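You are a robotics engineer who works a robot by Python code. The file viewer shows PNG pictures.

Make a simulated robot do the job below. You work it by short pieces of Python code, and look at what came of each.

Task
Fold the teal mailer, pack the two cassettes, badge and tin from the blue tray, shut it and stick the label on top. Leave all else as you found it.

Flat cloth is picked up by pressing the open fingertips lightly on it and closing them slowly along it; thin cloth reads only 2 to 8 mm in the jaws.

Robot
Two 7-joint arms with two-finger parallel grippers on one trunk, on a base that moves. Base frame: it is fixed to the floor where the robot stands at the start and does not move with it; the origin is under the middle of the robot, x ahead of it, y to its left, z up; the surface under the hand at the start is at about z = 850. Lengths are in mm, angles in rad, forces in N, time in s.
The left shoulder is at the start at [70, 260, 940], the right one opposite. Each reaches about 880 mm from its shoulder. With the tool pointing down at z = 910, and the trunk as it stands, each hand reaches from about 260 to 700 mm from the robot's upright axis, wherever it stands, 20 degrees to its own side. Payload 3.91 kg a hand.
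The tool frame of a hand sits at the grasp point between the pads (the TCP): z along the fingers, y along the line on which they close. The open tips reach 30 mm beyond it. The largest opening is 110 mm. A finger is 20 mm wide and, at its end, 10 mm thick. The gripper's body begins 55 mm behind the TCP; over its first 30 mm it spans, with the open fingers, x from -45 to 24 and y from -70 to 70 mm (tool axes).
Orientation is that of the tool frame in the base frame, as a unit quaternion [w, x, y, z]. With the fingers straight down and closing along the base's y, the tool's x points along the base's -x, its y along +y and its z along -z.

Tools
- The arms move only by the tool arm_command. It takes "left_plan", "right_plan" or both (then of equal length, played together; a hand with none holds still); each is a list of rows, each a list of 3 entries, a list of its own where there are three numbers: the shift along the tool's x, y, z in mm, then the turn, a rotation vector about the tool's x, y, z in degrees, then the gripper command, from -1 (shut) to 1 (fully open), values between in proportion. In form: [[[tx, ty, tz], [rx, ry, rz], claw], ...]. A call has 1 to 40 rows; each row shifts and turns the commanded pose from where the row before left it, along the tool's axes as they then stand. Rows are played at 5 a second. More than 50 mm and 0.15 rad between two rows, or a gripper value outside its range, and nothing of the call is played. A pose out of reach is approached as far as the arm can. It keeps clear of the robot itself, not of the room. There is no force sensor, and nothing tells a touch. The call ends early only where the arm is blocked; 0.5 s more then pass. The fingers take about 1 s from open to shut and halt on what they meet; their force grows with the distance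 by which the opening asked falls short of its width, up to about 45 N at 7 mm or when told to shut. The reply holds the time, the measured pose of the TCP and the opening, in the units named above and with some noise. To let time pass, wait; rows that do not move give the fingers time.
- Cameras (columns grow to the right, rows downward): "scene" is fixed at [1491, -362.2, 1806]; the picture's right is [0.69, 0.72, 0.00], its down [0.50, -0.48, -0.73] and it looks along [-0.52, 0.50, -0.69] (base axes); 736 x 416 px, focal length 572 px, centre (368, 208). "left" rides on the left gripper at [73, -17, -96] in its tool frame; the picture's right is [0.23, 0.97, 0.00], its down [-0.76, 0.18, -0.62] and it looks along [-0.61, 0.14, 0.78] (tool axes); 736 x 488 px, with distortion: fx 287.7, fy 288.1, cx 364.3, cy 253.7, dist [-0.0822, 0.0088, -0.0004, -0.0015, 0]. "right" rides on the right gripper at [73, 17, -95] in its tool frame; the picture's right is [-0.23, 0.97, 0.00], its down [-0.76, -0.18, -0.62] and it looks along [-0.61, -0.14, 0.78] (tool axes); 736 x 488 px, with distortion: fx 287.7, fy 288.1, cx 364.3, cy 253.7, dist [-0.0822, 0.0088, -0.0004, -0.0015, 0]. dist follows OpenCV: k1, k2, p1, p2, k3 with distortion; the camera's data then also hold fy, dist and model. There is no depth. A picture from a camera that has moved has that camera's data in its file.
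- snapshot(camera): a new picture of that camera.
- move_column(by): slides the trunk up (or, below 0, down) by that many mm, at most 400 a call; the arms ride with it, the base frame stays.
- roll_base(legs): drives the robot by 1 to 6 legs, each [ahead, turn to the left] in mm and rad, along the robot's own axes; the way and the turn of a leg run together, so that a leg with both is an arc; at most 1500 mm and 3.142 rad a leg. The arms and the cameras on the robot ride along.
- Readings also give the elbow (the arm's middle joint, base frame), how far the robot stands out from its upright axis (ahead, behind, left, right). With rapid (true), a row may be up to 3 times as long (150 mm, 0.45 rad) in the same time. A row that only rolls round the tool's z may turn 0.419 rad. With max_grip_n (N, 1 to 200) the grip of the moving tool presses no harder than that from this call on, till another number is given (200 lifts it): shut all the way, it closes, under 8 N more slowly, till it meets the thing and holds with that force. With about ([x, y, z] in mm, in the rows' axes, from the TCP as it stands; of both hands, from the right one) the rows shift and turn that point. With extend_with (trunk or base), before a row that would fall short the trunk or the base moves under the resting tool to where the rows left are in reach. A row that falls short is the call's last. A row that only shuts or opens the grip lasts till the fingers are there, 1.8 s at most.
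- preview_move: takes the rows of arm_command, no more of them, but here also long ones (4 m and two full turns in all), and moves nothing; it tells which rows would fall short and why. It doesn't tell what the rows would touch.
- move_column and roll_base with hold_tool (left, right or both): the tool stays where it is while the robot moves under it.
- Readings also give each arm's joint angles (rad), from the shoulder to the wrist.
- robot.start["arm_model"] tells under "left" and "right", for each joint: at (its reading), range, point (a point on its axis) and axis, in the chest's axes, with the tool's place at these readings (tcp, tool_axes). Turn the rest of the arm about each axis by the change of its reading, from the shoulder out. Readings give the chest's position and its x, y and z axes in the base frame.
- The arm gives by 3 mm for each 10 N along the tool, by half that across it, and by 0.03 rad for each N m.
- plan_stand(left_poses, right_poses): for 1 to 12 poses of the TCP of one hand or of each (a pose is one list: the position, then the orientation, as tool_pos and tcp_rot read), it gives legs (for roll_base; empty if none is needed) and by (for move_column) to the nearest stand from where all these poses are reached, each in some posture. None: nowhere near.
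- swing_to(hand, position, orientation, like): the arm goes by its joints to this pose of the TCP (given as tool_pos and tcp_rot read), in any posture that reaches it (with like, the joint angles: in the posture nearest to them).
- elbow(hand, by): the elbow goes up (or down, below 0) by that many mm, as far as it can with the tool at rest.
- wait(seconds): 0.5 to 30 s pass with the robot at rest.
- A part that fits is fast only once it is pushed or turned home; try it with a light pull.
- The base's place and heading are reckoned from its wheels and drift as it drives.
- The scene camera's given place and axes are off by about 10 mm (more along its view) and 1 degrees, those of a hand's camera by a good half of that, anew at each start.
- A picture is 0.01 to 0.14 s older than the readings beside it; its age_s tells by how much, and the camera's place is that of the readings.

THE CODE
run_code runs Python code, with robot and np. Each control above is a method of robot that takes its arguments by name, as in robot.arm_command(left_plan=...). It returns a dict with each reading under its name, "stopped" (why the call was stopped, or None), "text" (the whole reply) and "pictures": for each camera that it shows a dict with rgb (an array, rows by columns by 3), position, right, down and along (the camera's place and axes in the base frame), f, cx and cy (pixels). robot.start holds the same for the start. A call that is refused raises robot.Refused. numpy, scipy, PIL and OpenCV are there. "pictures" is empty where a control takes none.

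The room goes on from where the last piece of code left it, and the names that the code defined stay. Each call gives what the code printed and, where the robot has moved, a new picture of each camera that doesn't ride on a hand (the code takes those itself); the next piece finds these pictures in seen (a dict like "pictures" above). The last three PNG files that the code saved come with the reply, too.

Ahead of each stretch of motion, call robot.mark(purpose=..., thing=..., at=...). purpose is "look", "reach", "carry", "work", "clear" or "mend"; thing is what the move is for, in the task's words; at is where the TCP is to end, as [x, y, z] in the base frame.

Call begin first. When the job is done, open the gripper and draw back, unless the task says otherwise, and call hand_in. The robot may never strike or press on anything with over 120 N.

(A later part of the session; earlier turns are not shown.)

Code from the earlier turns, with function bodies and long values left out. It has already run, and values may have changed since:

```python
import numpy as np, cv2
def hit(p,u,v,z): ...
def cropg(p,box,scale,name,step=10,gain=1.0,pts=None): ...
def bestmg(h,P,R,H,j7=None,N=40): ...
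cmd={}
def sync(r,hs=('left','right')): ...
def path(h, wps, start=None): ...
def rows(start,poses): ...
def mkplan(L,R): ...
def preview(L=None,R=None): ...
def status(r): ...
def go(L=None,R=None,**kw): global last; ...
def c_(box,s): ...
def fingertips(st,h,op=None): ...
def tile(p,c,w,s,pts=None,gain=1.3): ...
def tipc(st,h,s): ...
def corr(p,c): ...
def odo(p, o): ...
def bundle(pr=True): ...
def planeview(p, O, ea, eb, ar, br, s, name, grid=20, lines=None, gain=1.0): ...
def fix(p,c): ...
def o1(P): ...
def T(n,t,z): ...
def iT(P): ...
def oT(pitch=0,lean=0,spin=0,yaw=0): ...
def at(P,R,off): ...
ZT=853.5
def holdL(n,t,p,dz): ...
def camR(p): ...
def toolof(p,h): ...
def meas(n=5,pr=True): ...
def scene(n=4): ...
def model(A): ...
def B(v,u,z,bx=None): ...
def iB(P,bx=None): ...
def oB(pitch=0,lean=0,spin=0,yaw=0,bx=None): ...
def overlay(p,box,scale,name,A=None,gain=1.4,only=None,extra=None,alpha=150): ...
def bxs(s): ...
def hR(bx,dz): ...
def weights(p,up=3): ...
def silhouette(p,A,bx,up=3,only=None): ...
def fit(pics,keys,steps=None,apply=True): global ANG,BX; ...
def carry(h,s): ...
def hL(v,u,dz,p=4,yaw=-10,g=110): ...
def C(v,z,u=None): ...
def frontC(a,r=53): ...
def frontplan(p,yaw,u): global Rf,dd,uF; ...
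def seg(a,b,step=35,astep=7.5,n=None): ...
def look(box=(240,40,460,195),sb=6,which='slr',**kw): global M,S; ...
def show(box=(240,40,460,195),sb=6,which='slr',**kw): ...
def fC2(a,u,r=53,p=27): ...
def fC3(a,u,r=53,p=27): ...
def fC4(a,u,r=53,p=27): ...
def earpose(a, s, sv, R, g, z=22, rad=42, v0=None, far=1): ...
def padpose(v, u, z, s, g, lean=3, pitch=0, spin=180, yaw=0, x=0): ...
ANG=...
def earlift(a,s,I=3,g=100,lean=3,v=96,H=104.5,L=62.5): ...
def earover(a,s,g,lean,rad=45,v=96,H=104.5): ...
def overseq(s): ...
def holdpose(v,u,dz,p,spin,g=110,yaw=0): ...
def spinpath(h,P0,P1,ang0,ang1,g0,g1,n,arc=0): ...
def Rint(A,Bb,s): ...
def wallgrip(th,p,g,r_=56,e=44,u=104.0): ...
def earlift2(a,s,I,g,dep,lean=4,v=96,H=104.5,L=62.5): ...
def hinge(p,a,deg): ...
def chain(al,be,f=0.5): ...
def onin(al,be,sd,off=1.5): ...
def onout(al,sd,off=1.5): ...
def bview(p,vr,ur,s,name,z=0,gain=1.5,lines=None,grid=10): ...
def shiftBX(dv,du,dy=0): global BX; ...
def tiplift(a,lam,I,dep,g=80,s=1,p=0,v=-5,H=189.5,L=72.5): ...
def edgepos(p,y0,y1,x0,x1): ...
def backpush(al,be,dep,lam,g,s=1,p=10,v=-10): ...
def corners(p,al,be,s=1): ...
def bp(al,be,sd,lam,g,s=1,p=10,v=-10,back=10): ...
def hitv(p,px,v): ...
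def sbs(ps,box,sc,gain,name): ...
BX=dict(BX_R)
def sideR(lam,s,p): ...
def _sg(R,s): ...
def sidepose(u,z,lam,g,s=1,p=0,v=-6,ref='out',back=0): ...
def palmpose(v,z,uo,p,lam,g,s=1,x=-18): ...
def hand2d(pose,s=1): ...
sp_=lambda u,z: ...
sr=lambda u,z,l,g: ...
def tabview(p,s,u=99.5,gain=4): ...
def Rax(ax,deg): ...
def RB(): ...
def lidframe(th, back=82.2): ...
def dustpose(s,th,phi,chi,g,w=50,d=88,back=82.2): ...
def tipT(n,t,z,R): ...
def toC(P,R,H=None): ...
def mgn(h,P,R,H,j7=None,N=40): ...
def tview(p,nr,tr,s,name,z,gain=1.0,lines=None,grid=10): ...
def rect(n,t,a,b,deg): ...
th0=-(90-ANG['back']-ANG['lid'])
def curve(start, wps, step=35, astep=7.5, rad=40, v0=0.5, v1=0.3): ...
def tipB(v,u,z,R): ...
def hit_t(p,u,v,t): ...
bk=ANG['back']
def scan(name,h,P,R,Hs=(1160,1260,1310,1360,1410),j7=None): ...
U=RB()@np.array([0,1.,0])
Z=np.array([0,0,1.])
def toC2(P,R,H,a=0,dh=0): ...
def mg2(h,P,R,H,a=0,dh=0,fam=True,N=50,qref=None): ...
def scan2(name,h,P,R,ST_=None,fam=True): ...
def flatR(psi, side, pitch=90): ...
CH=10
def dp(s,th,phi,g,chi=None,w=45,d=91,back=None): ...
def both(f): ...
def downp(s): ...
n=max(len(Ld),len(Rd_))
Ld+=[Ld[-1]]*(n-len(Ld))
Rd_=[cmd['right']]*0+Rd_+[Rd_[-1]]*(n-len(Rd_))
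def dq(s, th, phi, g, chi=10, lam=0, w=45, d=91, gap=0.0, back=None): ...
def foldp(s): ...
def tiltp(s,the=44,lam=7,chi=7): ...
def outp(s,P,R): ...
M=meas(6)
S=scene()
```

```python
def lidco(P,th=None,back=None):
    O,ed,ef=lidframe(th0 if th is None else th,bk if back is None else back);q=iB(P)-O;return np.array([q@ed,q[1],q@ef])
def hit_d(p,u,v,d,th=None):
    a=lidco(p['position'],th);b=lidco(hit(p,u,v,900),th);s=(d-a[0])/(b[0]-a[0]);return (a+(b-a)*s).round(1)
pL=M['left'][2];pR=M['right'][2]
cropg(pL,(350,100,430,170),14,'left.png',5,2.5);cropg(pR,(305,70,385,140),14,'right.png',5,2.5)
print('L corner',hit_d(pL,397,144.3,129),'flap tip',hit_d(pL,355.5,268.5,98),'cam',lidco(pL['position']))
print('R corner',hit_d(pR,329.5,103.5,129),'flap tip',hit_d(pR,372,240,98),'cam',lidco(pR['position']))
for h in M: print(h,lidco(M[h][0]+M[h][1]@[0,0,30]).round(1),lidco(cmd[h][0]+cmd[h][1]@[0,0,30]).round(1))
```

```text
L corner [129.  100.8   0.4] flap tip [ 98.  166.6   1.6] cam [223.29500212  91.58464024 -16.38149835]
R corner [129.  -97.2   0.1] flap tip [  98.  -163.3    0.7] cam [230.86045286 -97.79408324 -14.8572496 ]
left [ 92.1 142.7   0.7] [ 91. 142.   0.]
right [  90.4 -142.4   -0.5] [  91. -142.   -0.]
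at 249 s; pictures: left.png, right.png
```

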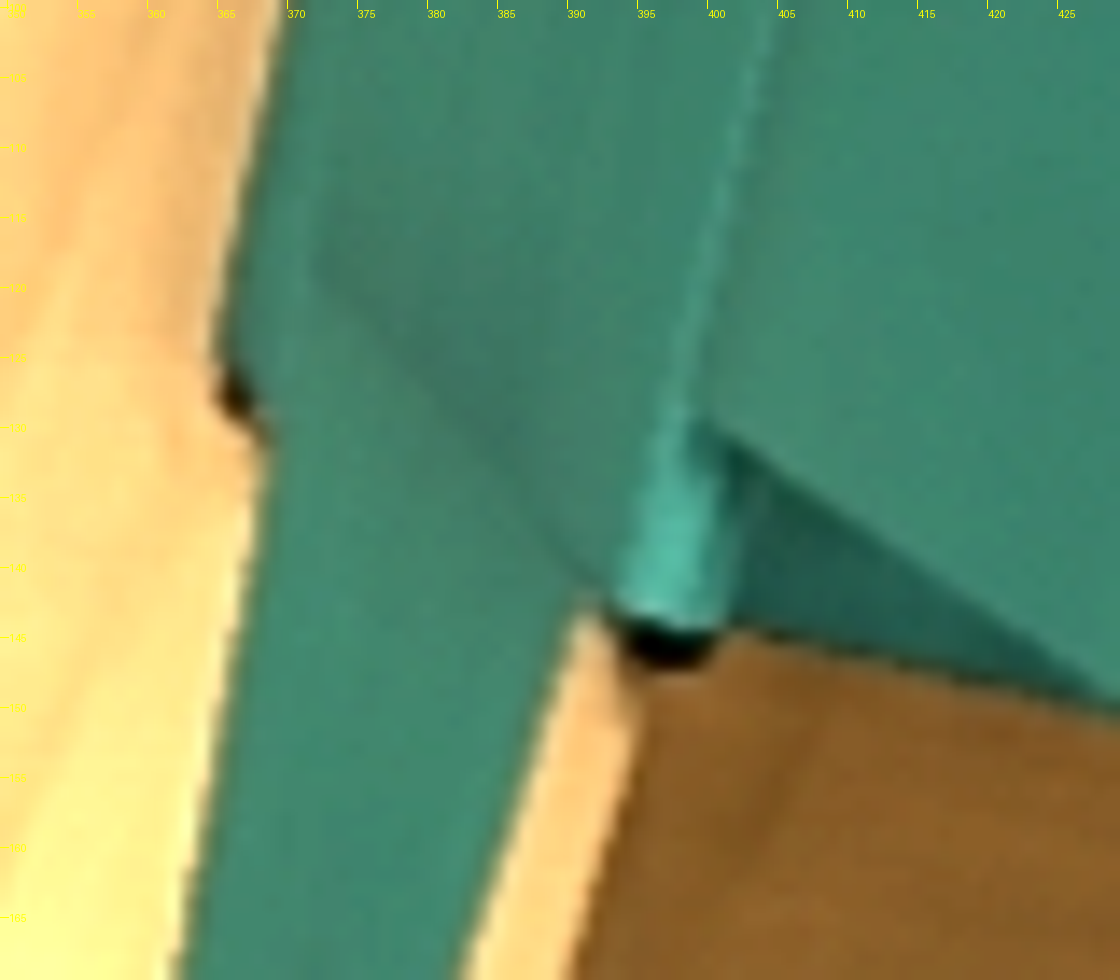

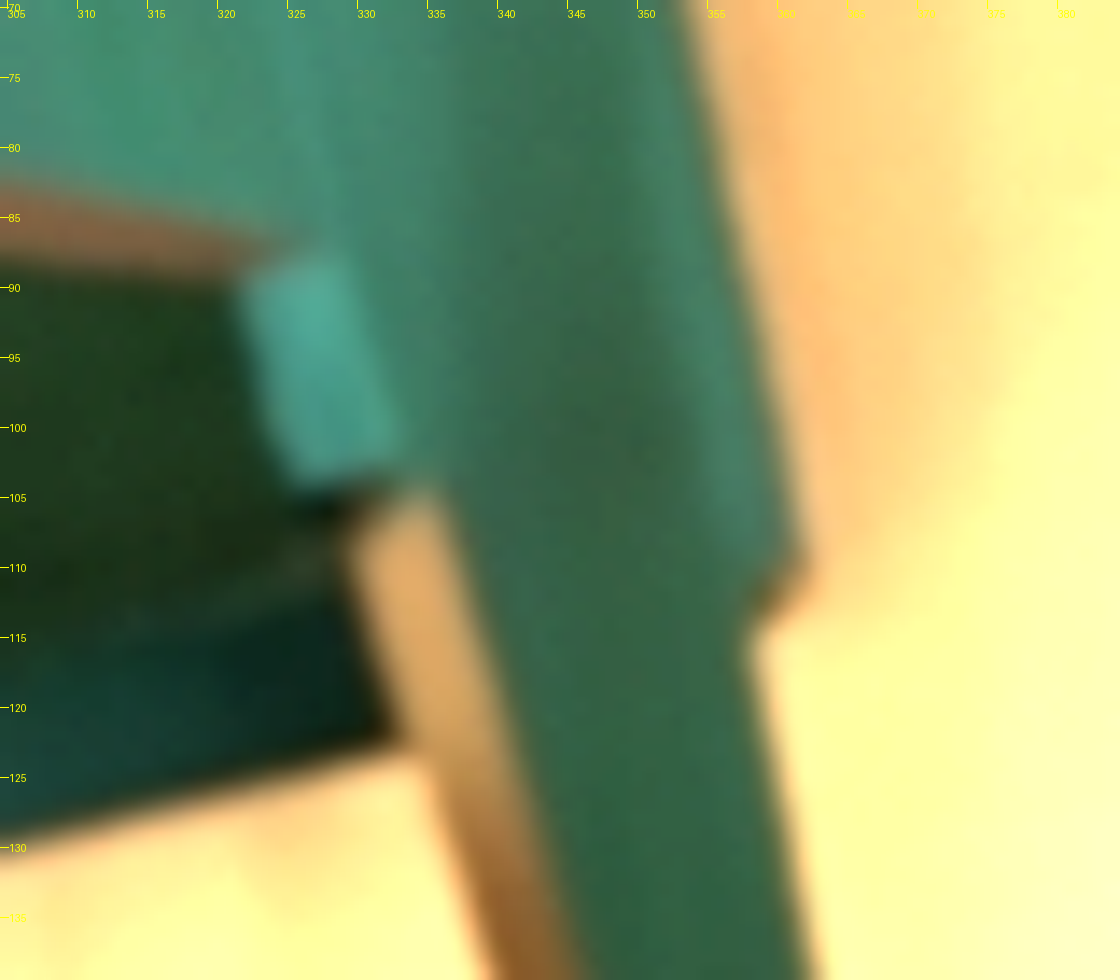

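```python
for nm,p,pts in (('L wall',pL,[(404,144.5),(428,150),(470,160),(520,172.5)]),('R wall',pR,[(306,130.5),(332,123.5),(250,145),(215,154.5)]),('L back',pL,[(366.5,129)]),('R back',pR,[(360.5,112.5)])):
    print(nm,[iB(hit(p,u,v,ZT+74)).round(1).tolist() for u,v in pts])
bview(pL,(-80,90),(40,130),7,'left.png',z=75,gain=2.5);bview(pR,(-80,90),(-130,-40),7,'right.png',z=75,gain=2.5)
```

```text
L wall [[46.4, 112.6, 74.0], [26.5, 112.4, 74.0], [-10.7, 112.2, 74.0], [-60.5, 111.8, 74.0]]
R wall [[32.9, -110.6, 74.0], [54.3, -110.2, 74.0], [-17.0, -110.6, 74.0], [-51.8, -110.6, 74.0]]
L back [[76.8, 108.0, 74.0]]
R back [[77.2, -107.4, 74.0]]
at 249 s; pictures: left.png, right.png
```

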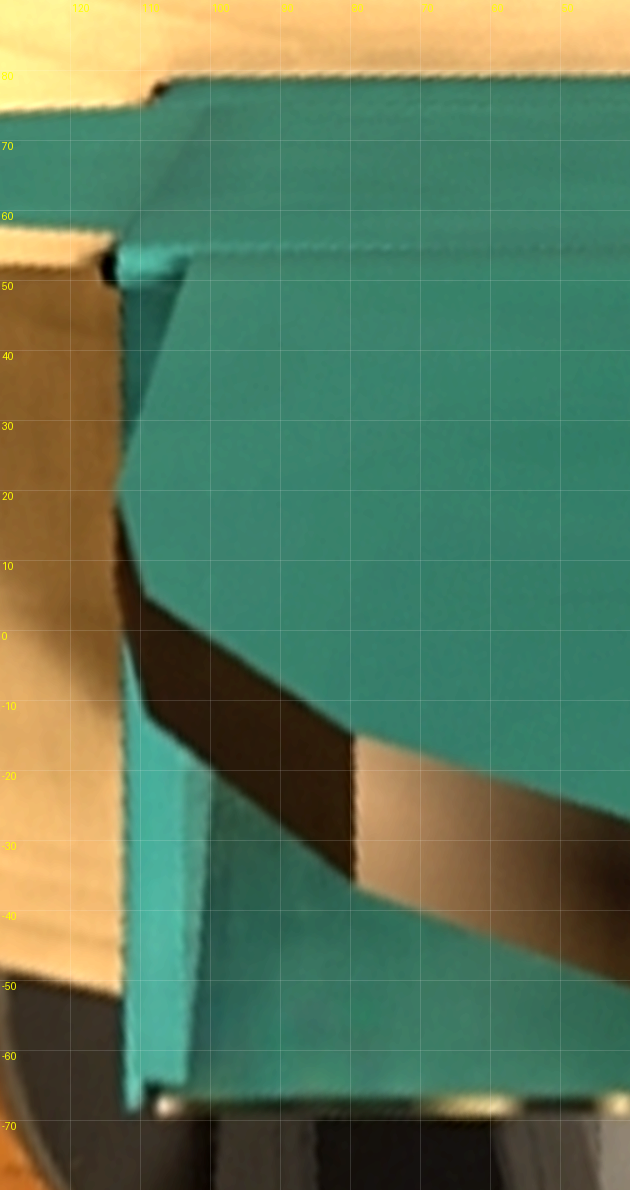

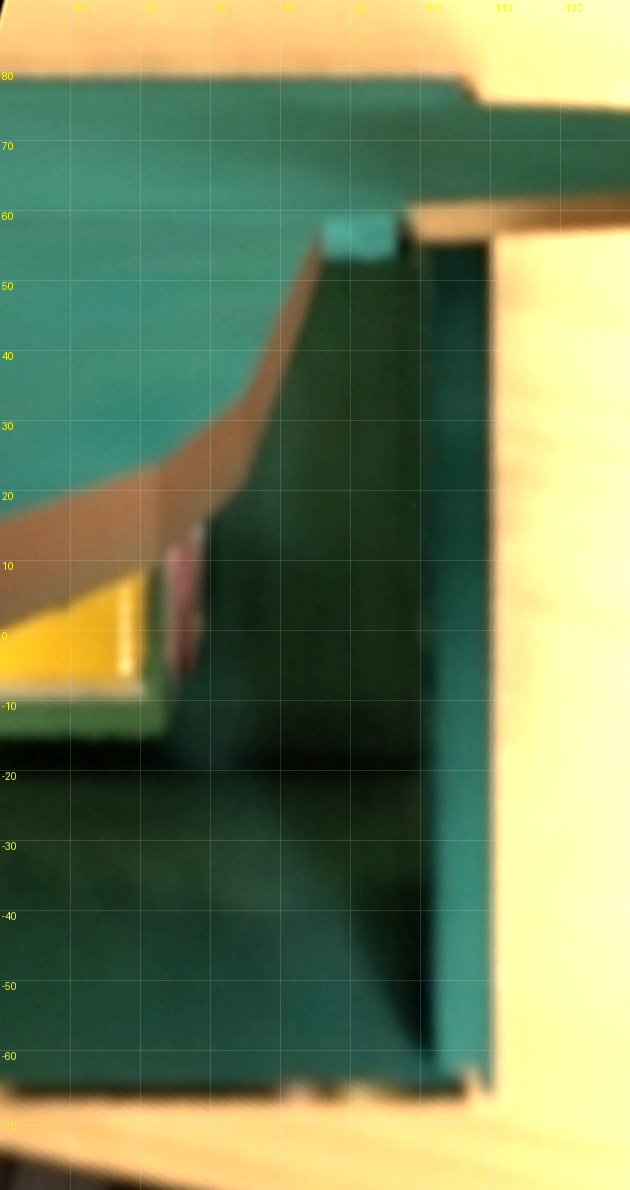

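```python
UC={1:99.2,-1:97.2}
def dq(s,th,phi,g,chi=10,lam=0,w=45,d=91,gap=0.0,back=None):
    O,ed,ef=lidframe(th,bk if back is None else back);f=np.radians(phi);c=np.radians(chi);eu=np.array([0,s,0.])
    ew=np.cos(f)*eu+np.sin(f)*ef;no=np.sin(f)*eu-np.cos(f)*ef
    z=-(np.cos(c)*ed+np.sin(c)*ew);x=-np.cos(c)*ew+np.sin(c)*ed;l=np.radians(lam)
    z2=z*np.cos(l)-no*np.sin(l);n2=no*np.cos(l)+z*np.sin(l)
    tip=O+UC[s]*eu+d*ed+w*ew+(1.4+gap)*no-n2*g/2
    R=RB()@np.array([x,np.cross(z2,x),z2]).T
    return (at(B(*tip),R,[0,0,30]),R,g)
def foldp(s,xs): return [dq(s,th0+(1-th0)*x,100*x,5,gap=1-x) for x in xs]
robot.mark(purpose="work",thing="mailer lid's side flaps",at=list(map(float,dq(-1,1,100,5)[0])))
xs=[0.04,0.10,0.17,0.24,0.31,0.38,0.45,0.50]
pl_=lambda s:[dq(s,th0,0,9,gap=3),dq(s,th0,0,5,gap=1)]+foldp(s,xs)
go(pl_(1),pl_(-1))
M=meas(6);S=scene()
A=dict(ANG,dustL=50,dustR=50,lid=ANG['lid']+3.4)
overlay(S,(270,10,400,150),8,'c1.png',A=A)
overlay(M['left'][2],(150,0,600,330),3,'left.png',gain=1.6,A=A)
overlay(M['right'][2],(130,0,580,330),3,'right.png',gain=1.6,A=A)
```

```text
left [ 378.9  620.6 1049.9] err [-1.   1.4  1.1] rot [ 0.1 -0.   0.2] open 4.6 q [ 1.97  0.26 -1.97  1.51 -1.16  0.35 -0.99]
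right [ 491.   384.5 1048.2] err [ 0.1  0.5 -0.6] rot [-0.2  0.2 -0.1] open 4.2 q [ 1.96  0.32 -1.97  1.52 -1.18  0.34 -1.04]
t 251.7 stopped None chest [-108.8, 259.5, 1218.5]
left T [ 510.6  517.5 1050. ] err [-0.52  1.29  1.16] rot [ 0.22 -0.15  0.19]
right T [ 564.7  261.4 1048.7] err [-0.84 -0.54 -0.15] rot [-0.17  0.05 -0.06]
at 252 s; pictures: scene, c1.png, left.png, right.png
```

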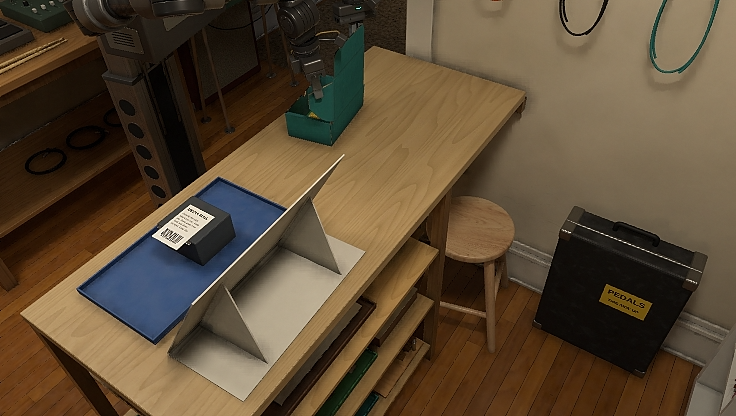

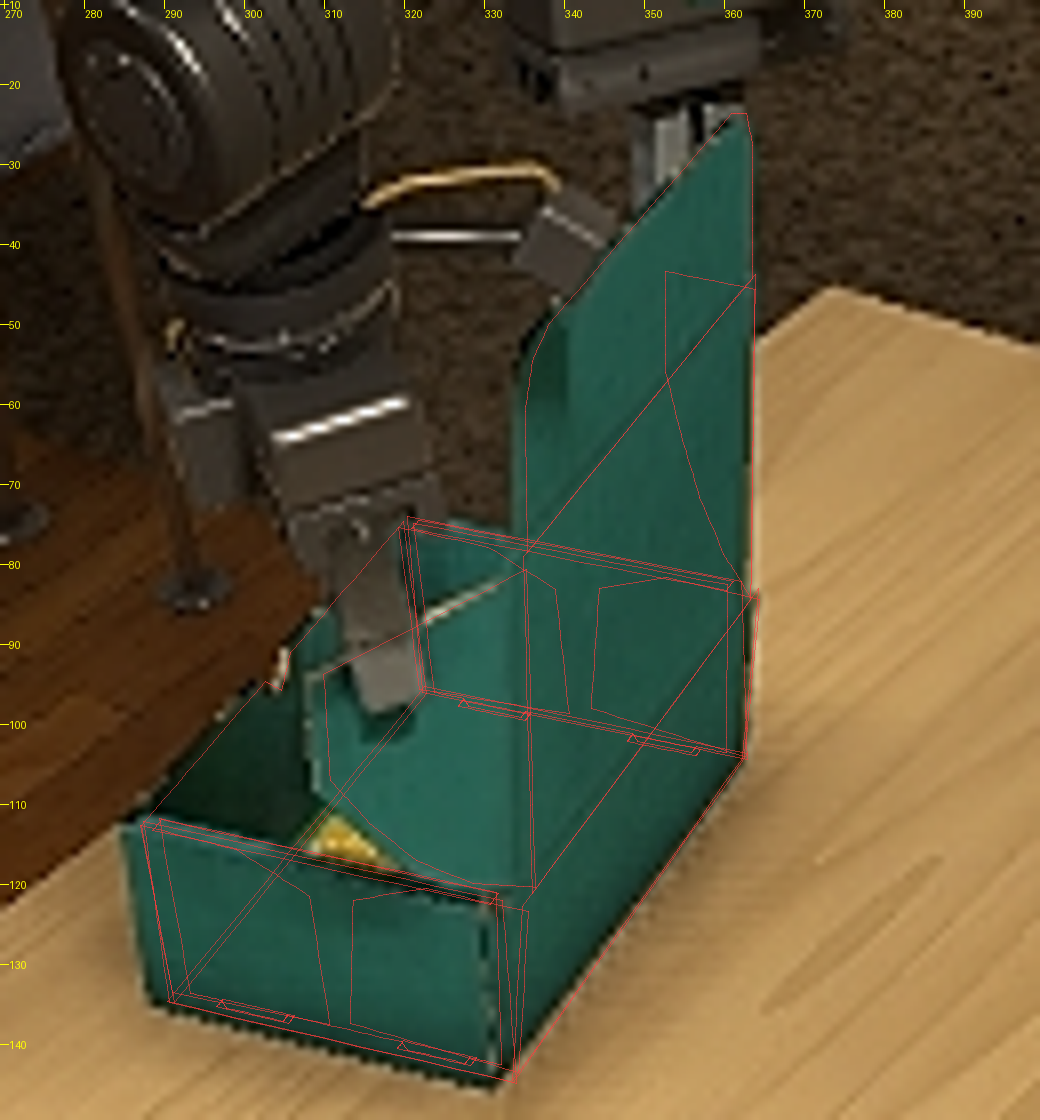

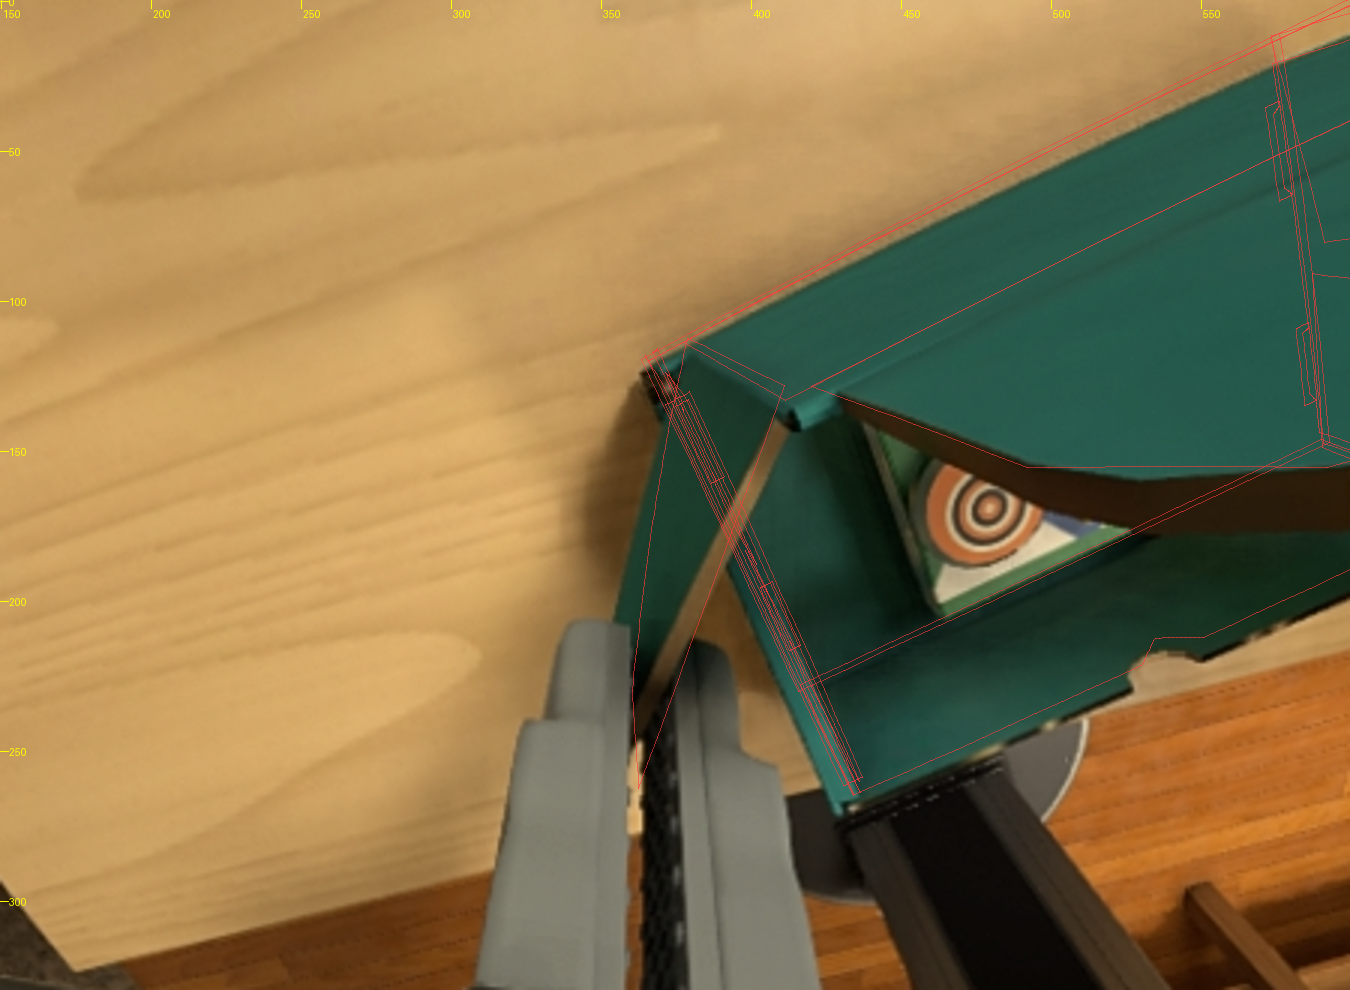

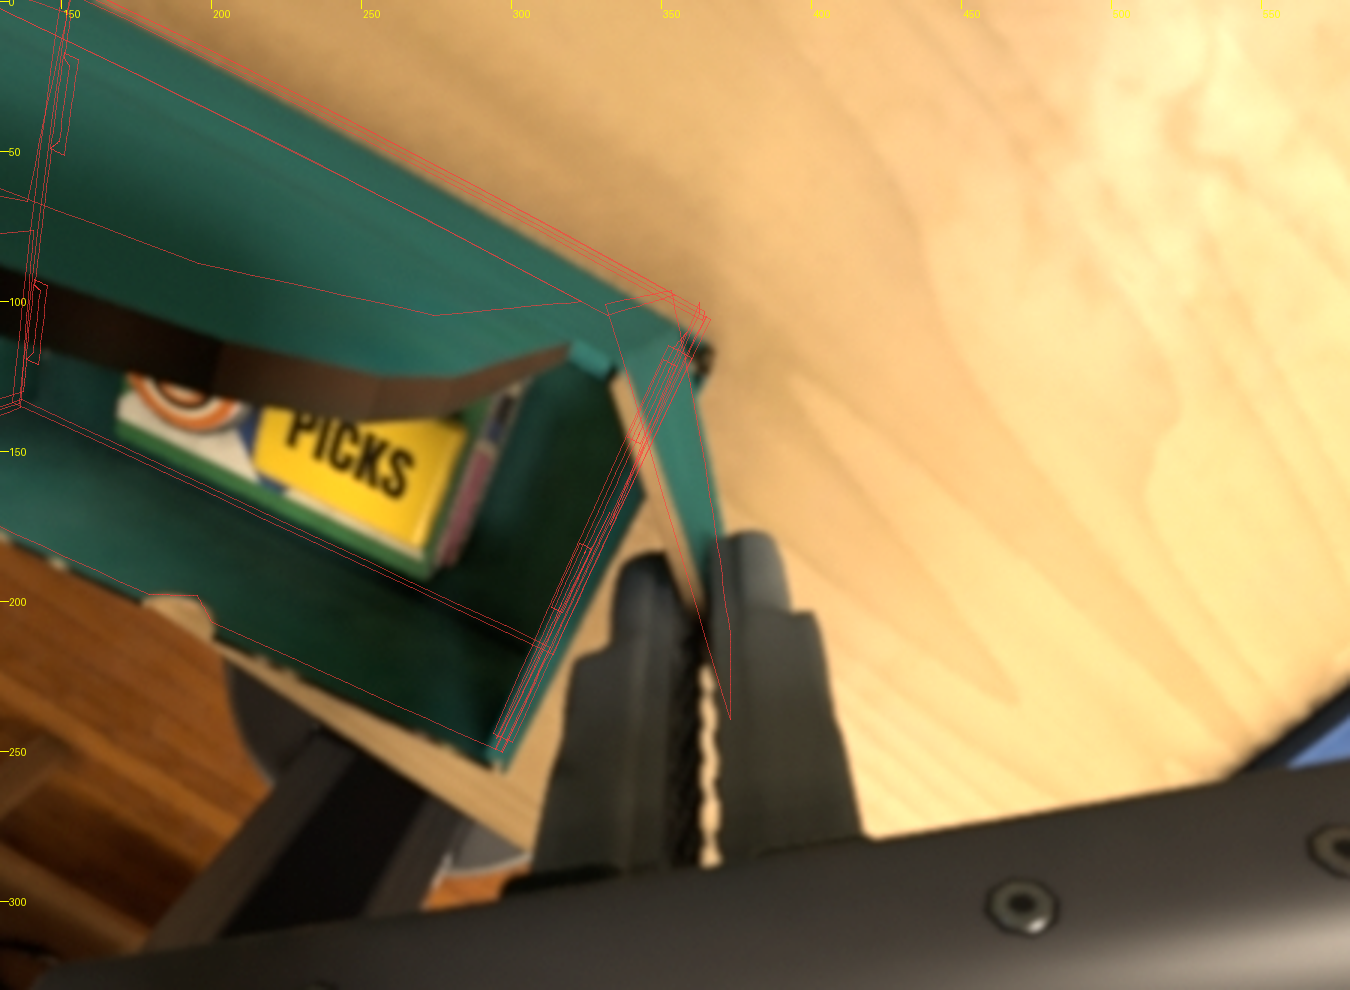

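```python
pL=M['left'][2];pR=M['right'][2];thn=th0+(1-th0)*.5
print('L corner',hit_d(pL,415,138,129,thn),'R corner',hit_d(pR,333,121.5,129,thn))
print('hinge L',iB(hit(pL,378,113.5,ZT+74)).round(1),iB(hit(pL,598,13,ZT+74)).round(1),'R',iB(hit(pR,360,112,ZT+74)).round(1),iB(hit(pR,151,1,ZT+74)).round(1))
print('front L',iB(hit(pL,434,270,ZT+73)).round(1),iB(hit(pL,598,199,ZT+73)).round(1),'R',iB(hit(pR,292,256,ZT+73)).round(1),iB(hit(pR,131,179,ZT+73)).round(1))
```

```text
L corner [129.   96.5   3.5] R corner [129.  -99.4   6.1]
hinge L [73.8 96.5 74. ] [ 67.6 -68.3  74. ] R [  67.3 -104.8   74. ] [69.1 53.9 74. ]
front L [-73.9 107.4  73. ] [-77.  -54.8  73. ] R [ -76.6 -103.3   73. ] [-71.1  54.8  73. ]
at 252 s; pictures: none, as the robot has not moved
```

```python
BXold=dict(BX)
shiftBX(-8.3,-2.3,-1.3);print(BX)
for t_ in (-4.5,):
    print('L corner',hit_d(pL,415,138,129,t_),'R corner',hit_d(pR,333,121.5,129,t_))
print('hinge L',iB(hit(pL,378,113.5,ZT+74)).round(1),iB(hit(pL,598,13,ZT+74)).round(1),'R',iB(hit(pR,360,112,ZT+74)).round(1),iB(hit(pR,151,1,ZT+74)).round(1))
print('front L',iB(hit(pL,434,270,ZT+73)).round(1),iB(hit(pL,598,199,ZT+73)).round(1),'R',iB(hit(pR,292,256,ZT+73)).round(1),iB(hit(pR,131,179,ZT+73)).round(1))
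def gripco(h,P,R,g,th,back=None):
    s=1 if h=='left' else -1;q=lidco(P+R@[0,0,30],th,back);a=s*q[1]-UC[s]
    return dict(d=round(q[0],1),w=round(np.hypot(a,q[2]),1),phi=round(np.degrees(np.arctan2(q[2],a)),1))
for h in M: print(h,gripco(h,*cmd[h],-4.5),gripco(h,M[h][0],M[h][1],5,-4.5))
```

```text
{'n': 490.2633076975593, 't': 375.42413264357094, 'yaw': 10.778627896697596}
{'n': 490.2633076975593, 't': 375.42413264357094, 'yaw': 10.778627896697596}
L corner [129.  100.7   2.3] R corner [129.  -95.2   0.4]
hinge L [ 79.8 100.7  74. ] [ 77.3 -64.3  74. ] R [  77.9 -100.8   74. ] [76.1 58.  74. ]
front L [-68.  108.2  73. ] [-67.5 -54.1  73. ] R [ -66.  -102.6   73. ] [-64.1  55.7  73. ]
left {'d': np.float64(90.1), 'w': np.float64(45.8), 'phi': np.float64(45.9)} {'d': np.float64(91.2), 'w': np.float64(47.1), 'phi': np.float64(44.8)}
right {'d': np.float64(90.5), 'w': np.float64(36.9), 'phi': np.float64(47.4)} {'d': np.float64(90.3), 'w': np.float64(37.9), 'phi': np.float64(47.9)}
at 252 s; pictures: none, as the robot has not moved
```

```python
UC={1:99.6,-1:96.2};WG={1:46.,-1:38.};thn=-4.3
ph=[53,60,67,74,81,87,93,98]
pl_=lambda s:[dq(s,thn,f,5,w=WG[s],d=90.5,gap=0.3) for f in ph]
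a,b=pl_(1),pl_(-1)
print(iB(cmd['left'][0]).round(1),iB(a[0][0]).round(1),iB(cmd['right'][0]).round(1),iB(b[0][0]).round(1))
pv=preview(a,b)
if 'every row is in reach' in pv['text']:
    go(a,b)
    M=meas(6);S=scene()
    ANG.update(dustL=98,dustR=98,lid=90-bk+thn)
    overlay(S,(270,10,400,150),8,'c1.png')
    overlay(M['left'][2],(200,0,736,330),3,'left.png',gain=1.6)
    overlay(M['right'][2],(0,0,536,330),3,'right.png',gain=1.6)
```

```text
[ 46.8 134.4 195.3] [ 43.1 129.8 196.1] [  52.7 -125.5  195.3] [  49.5 -121.6  195.6]
every row is in reach
left [ 386.1  577.3 1051.3] err [0.6 2.4 1. ] rot [-0.  -0.3  0.2] open 4.2 q [ 1.98  0.09 -1.98  1.45 -1.25  0.35 -0.1 ]
right [ 465.6  411.9 1049.7] err [-0.7 -0.8 -0. ] rot [-0.2 -0.1 -0. ] open 4.2 q [ 2.    0.15 -2.02  1.49 -1.23  0.35 -0.09]
t 253.8 stopped None chest [-107.7, 261.3, 1221.8]
left T [ 506.9  473.8 1049.8] err [ 0.45  1.93 -0.46] rot [-0.03 -0.13  0.11]
right T [ 548.3  294.  1048.7] err [ 0.23 -1.42 -1.01] rot [-0.23 -0.15  0.02]
at 254 s; pictures: scene, c1.png, left.png, right.png
```

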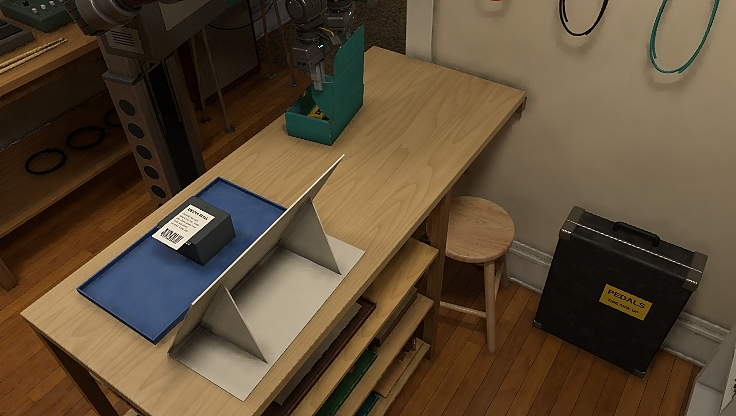

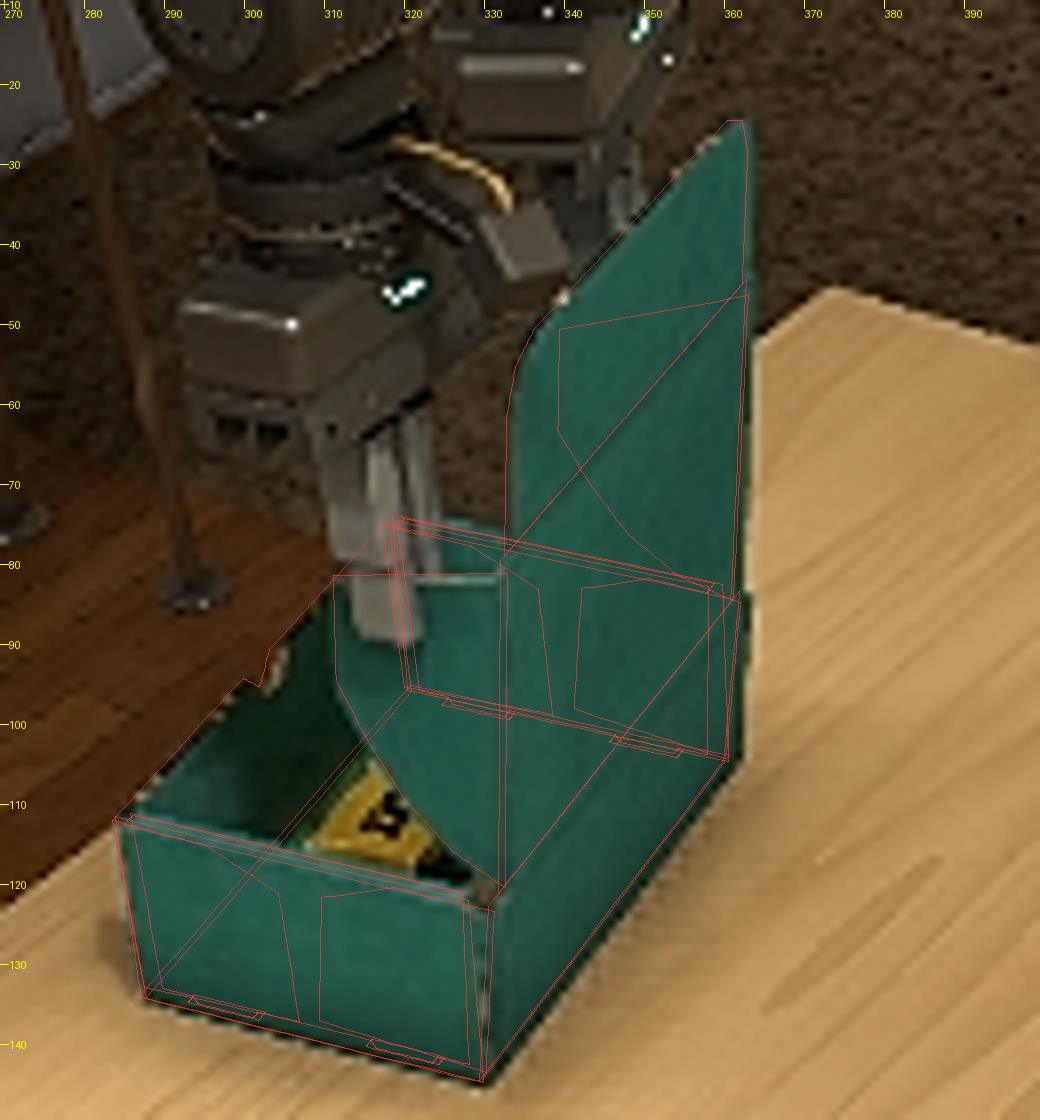

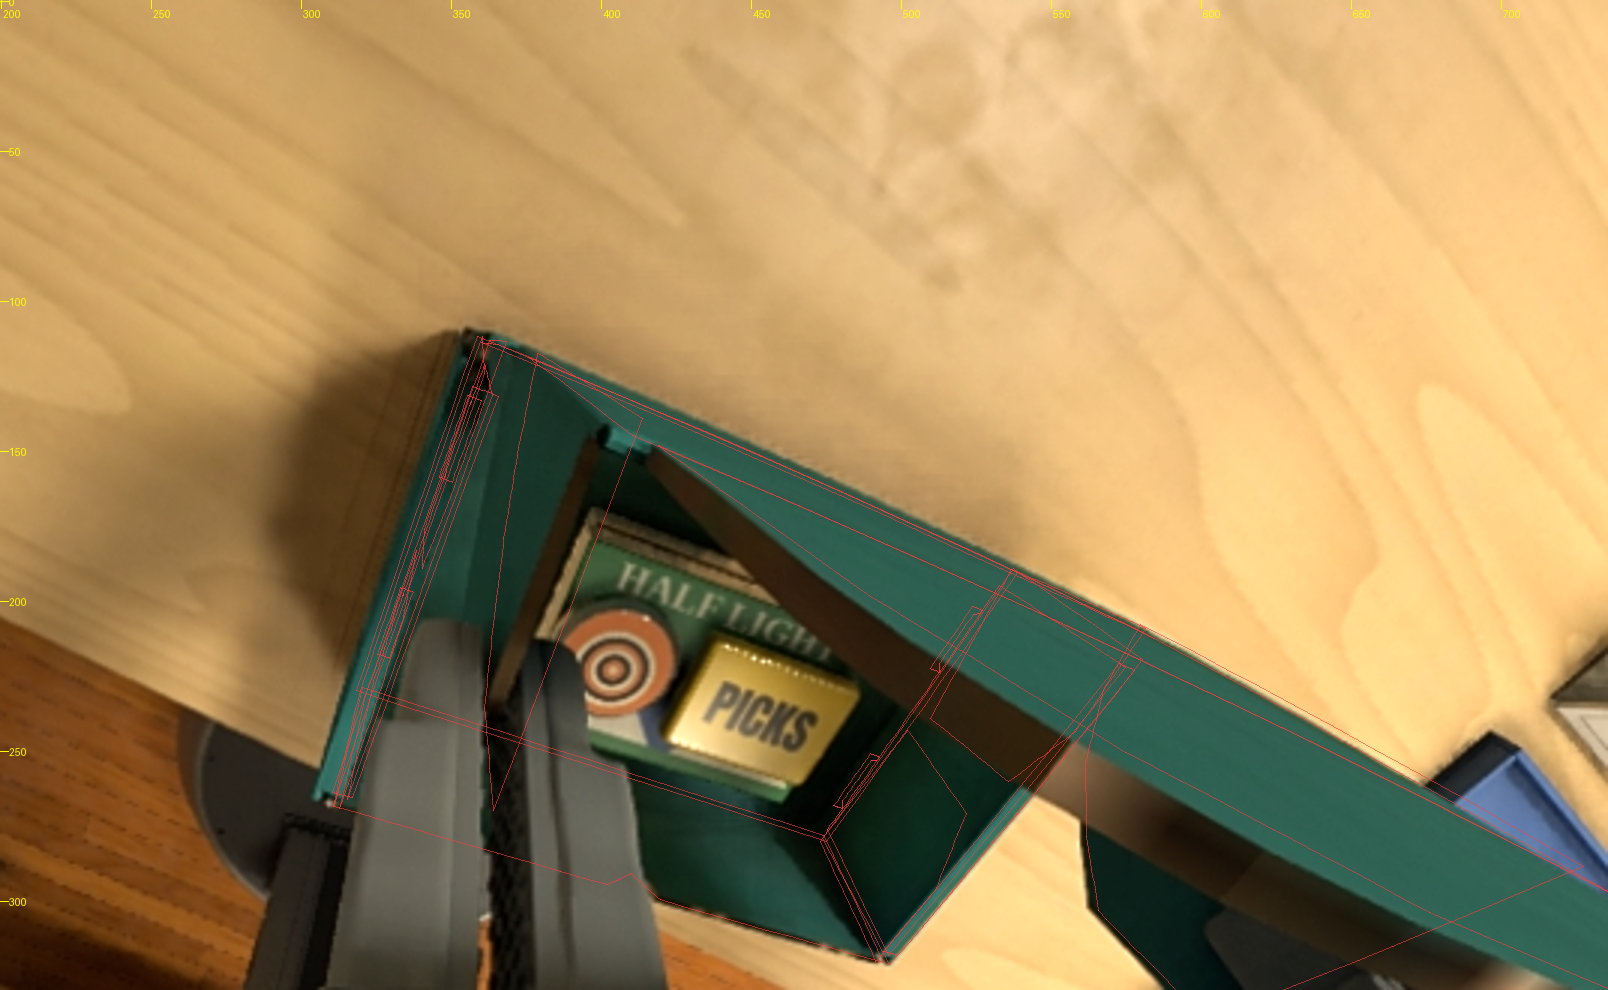

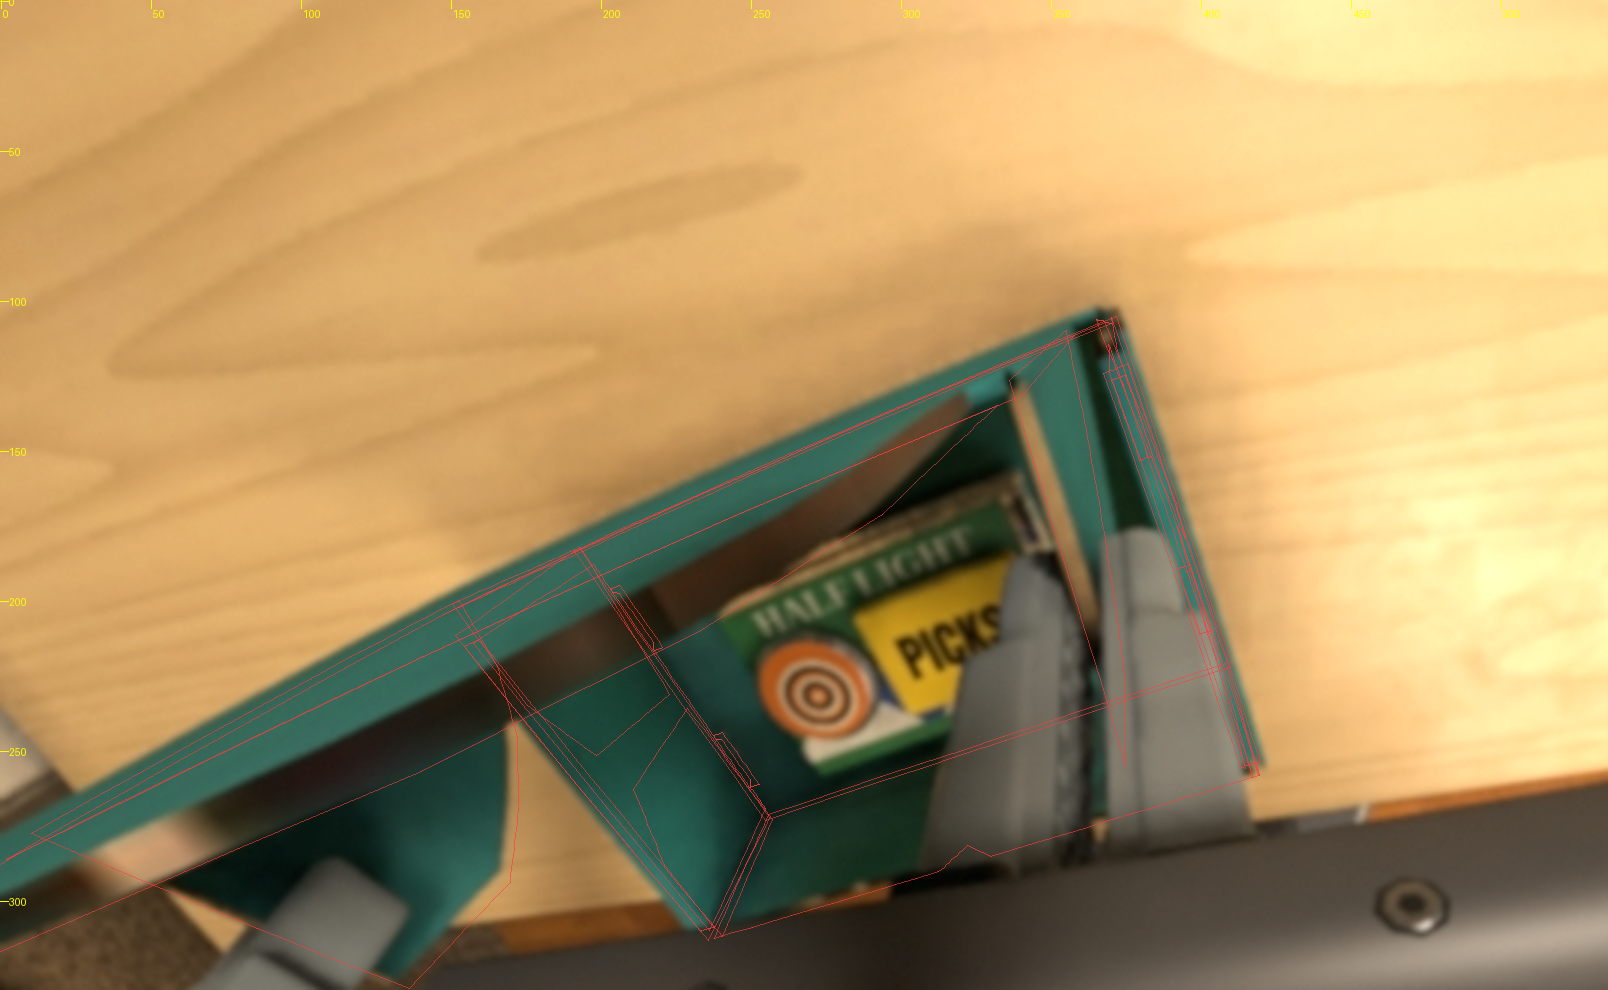

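```python
pL=M['left'][2];pR=M['right'][2]
print('L corner',hit_d(pL,402,146,129,thn),'R corner',hit_d(pR,334.5,127,129,thn))
print('hinge L',iB(hit(pL,365,111.5,ZT+74)).round(1),iB(hit(pL,540,188,ZT+74)).round(1),'R',iB(hit(pR,365,102.5,ZT+74)).round(1),iB(hit(pR,170,185,ZT+74)).round(1))
print('front L',iB(hit(pL,309,267,ZT+73)).round(1),iB(hit(pL,492,320,ZT+73)).round(1),'R',iB(hit(pR,416,258,ZT+73)).round(1),iB(hit(pR,236,308,ZT+73)).round(1))
for h in M: print(h,gripco(h,*cmd[h],thn),gripco(h,M[h][0],M[h][1],5,thn))
def about(pose,O,ax,deg,g=None):
    Q=Rax(ax,deg);return (O+Q@(pose[0]-O),Q@pose[1],pose[2] if g is None else g)
U=RB()@np.array([0,1.,0]);V=RB()@np.array([1.,0,0])
HO=B(77,0,73.3)
for te in (34,40,46):
    pl_=lambda h:[about(cmd[h],HO,U,-(t-thn),0.3) for t in np.linspace(thn,te,9)[1:]]
    preview(pl_('left'),pl_('right'))
```

```text
L corner [129.   99.2   2.8] R corner [129.  -95.7  -0.4]
hinge L [ 75.6 105.8  74. ] [ 76.1 -49.8  74. ] R [  77.6 -104.    74. ] [80.1 72.2 74. ]
front L [-67.3 107.1  73. ] [ -68.2 -101.4   73. ] R [ -67.  -102.4   73. ] [-61.7 102.   73. ]
left {'d': np.float64(90.5), 'w': np.float64(46.0), 'phi': np.float64(99.0)} {'d': np.float64(90.1), 'w': np.float64(44.9), 'phi': np.float64(96.9)}
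right {'d': np.float64(90.5), 'w': np.float64(38.0), 'phi': np.float64(99.2)} {'d': np.float64(89.5), 'w': np.float64(37.7), 'phi': np.float64(96.9)}
every row is in reach
left hand would fall short: row 8 (row 8: the arm would meet the other arm; short by 12.0 mm and 0.105 rad; another posture of the arm reaches the last pose; with extend_with the robot looks for a place from which the rows are in reach)
left hand would fall short: row 7, 8 (row 7: the arm would meet the other arm; short by 12.0 mm and 0.105 rad; another posture of the arm reaches the last pose; with extend_with the robot looks for a place from which the rows are in reach)
at 254 s; pictures: scene
```

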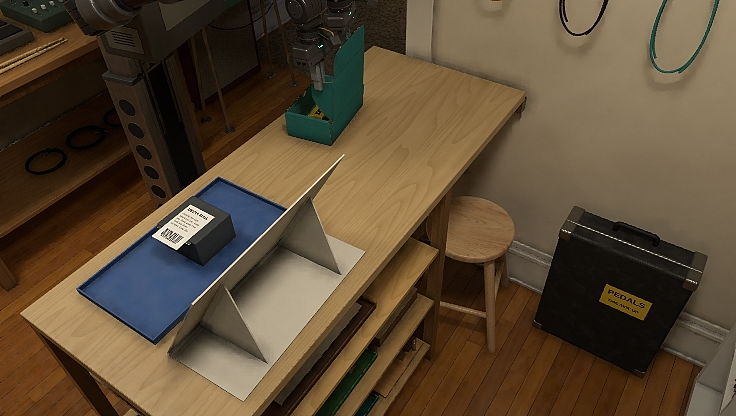

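```python
HO=B(75.6,0,73.3);te=33.5
c0={h:cmd[h] for h in cmd}
ts=thn+(te-thn)*np.array([0.07,0.18,0.31,0.44,0.57,0.70,0.82,0.92,1.0])
pl_=lambda h:[(c0[h][0],c0[h][1],0.3)]*2+[about(c0[h],HO,U,-(t-thn),0.3) for t in ts]
a,b=pl_('left'),pl_('right')
pv=preview(a,b)
if 'every row is in reach' in pv['text']:
    robot.mark(purpose="work",thing="mailer lid",at=list(map(float,b[-1][0])))
    go(a,b)
    M=meas(6);S=scene()
    ANG.update(dustL=97,dustR=97,lid=90-bk+te)
    overlay(S,(250,20,390,160),8,'c1.png')
    overlay(M['left'][2],(200,0,736,330),3,'left.png',gain=1.8)
    overlay(M['right'][2],(0,0,536,330),3,'right.png',gain=1.8)
```

```text
every row is in reach
left [324.8 549.4 998.9] err [0.5 1.7 0. ] rot [-0.1 -0.1 -0.3] open 1.7 q [ 2.02 -0.05 -2.18  2.18 -1.26 -0.59  0.78]
right [ 402.3  385.2 1003. ] err [-1.6  0.3 -0.2] rot [-0.4  0.   0.2] open 1.8 q [ 2.03 -0.01 -2.19  2.21 -1.28 -0.58  0.81]
t 257.0 stopped None chest [-109.1, 260.3, 1218.7]
left T [442.2 461.2 999.6] err [1.51 1.91 0.79] rot [-0.17 -0.06 -0.24]
right T [ 480.   283.1 1002.7] err [-1.03  0.47 -0.52] rot [-0.39 -0.04  0.18]
at 257 s; pictures: scene, c1.png, left.png, right.png
```

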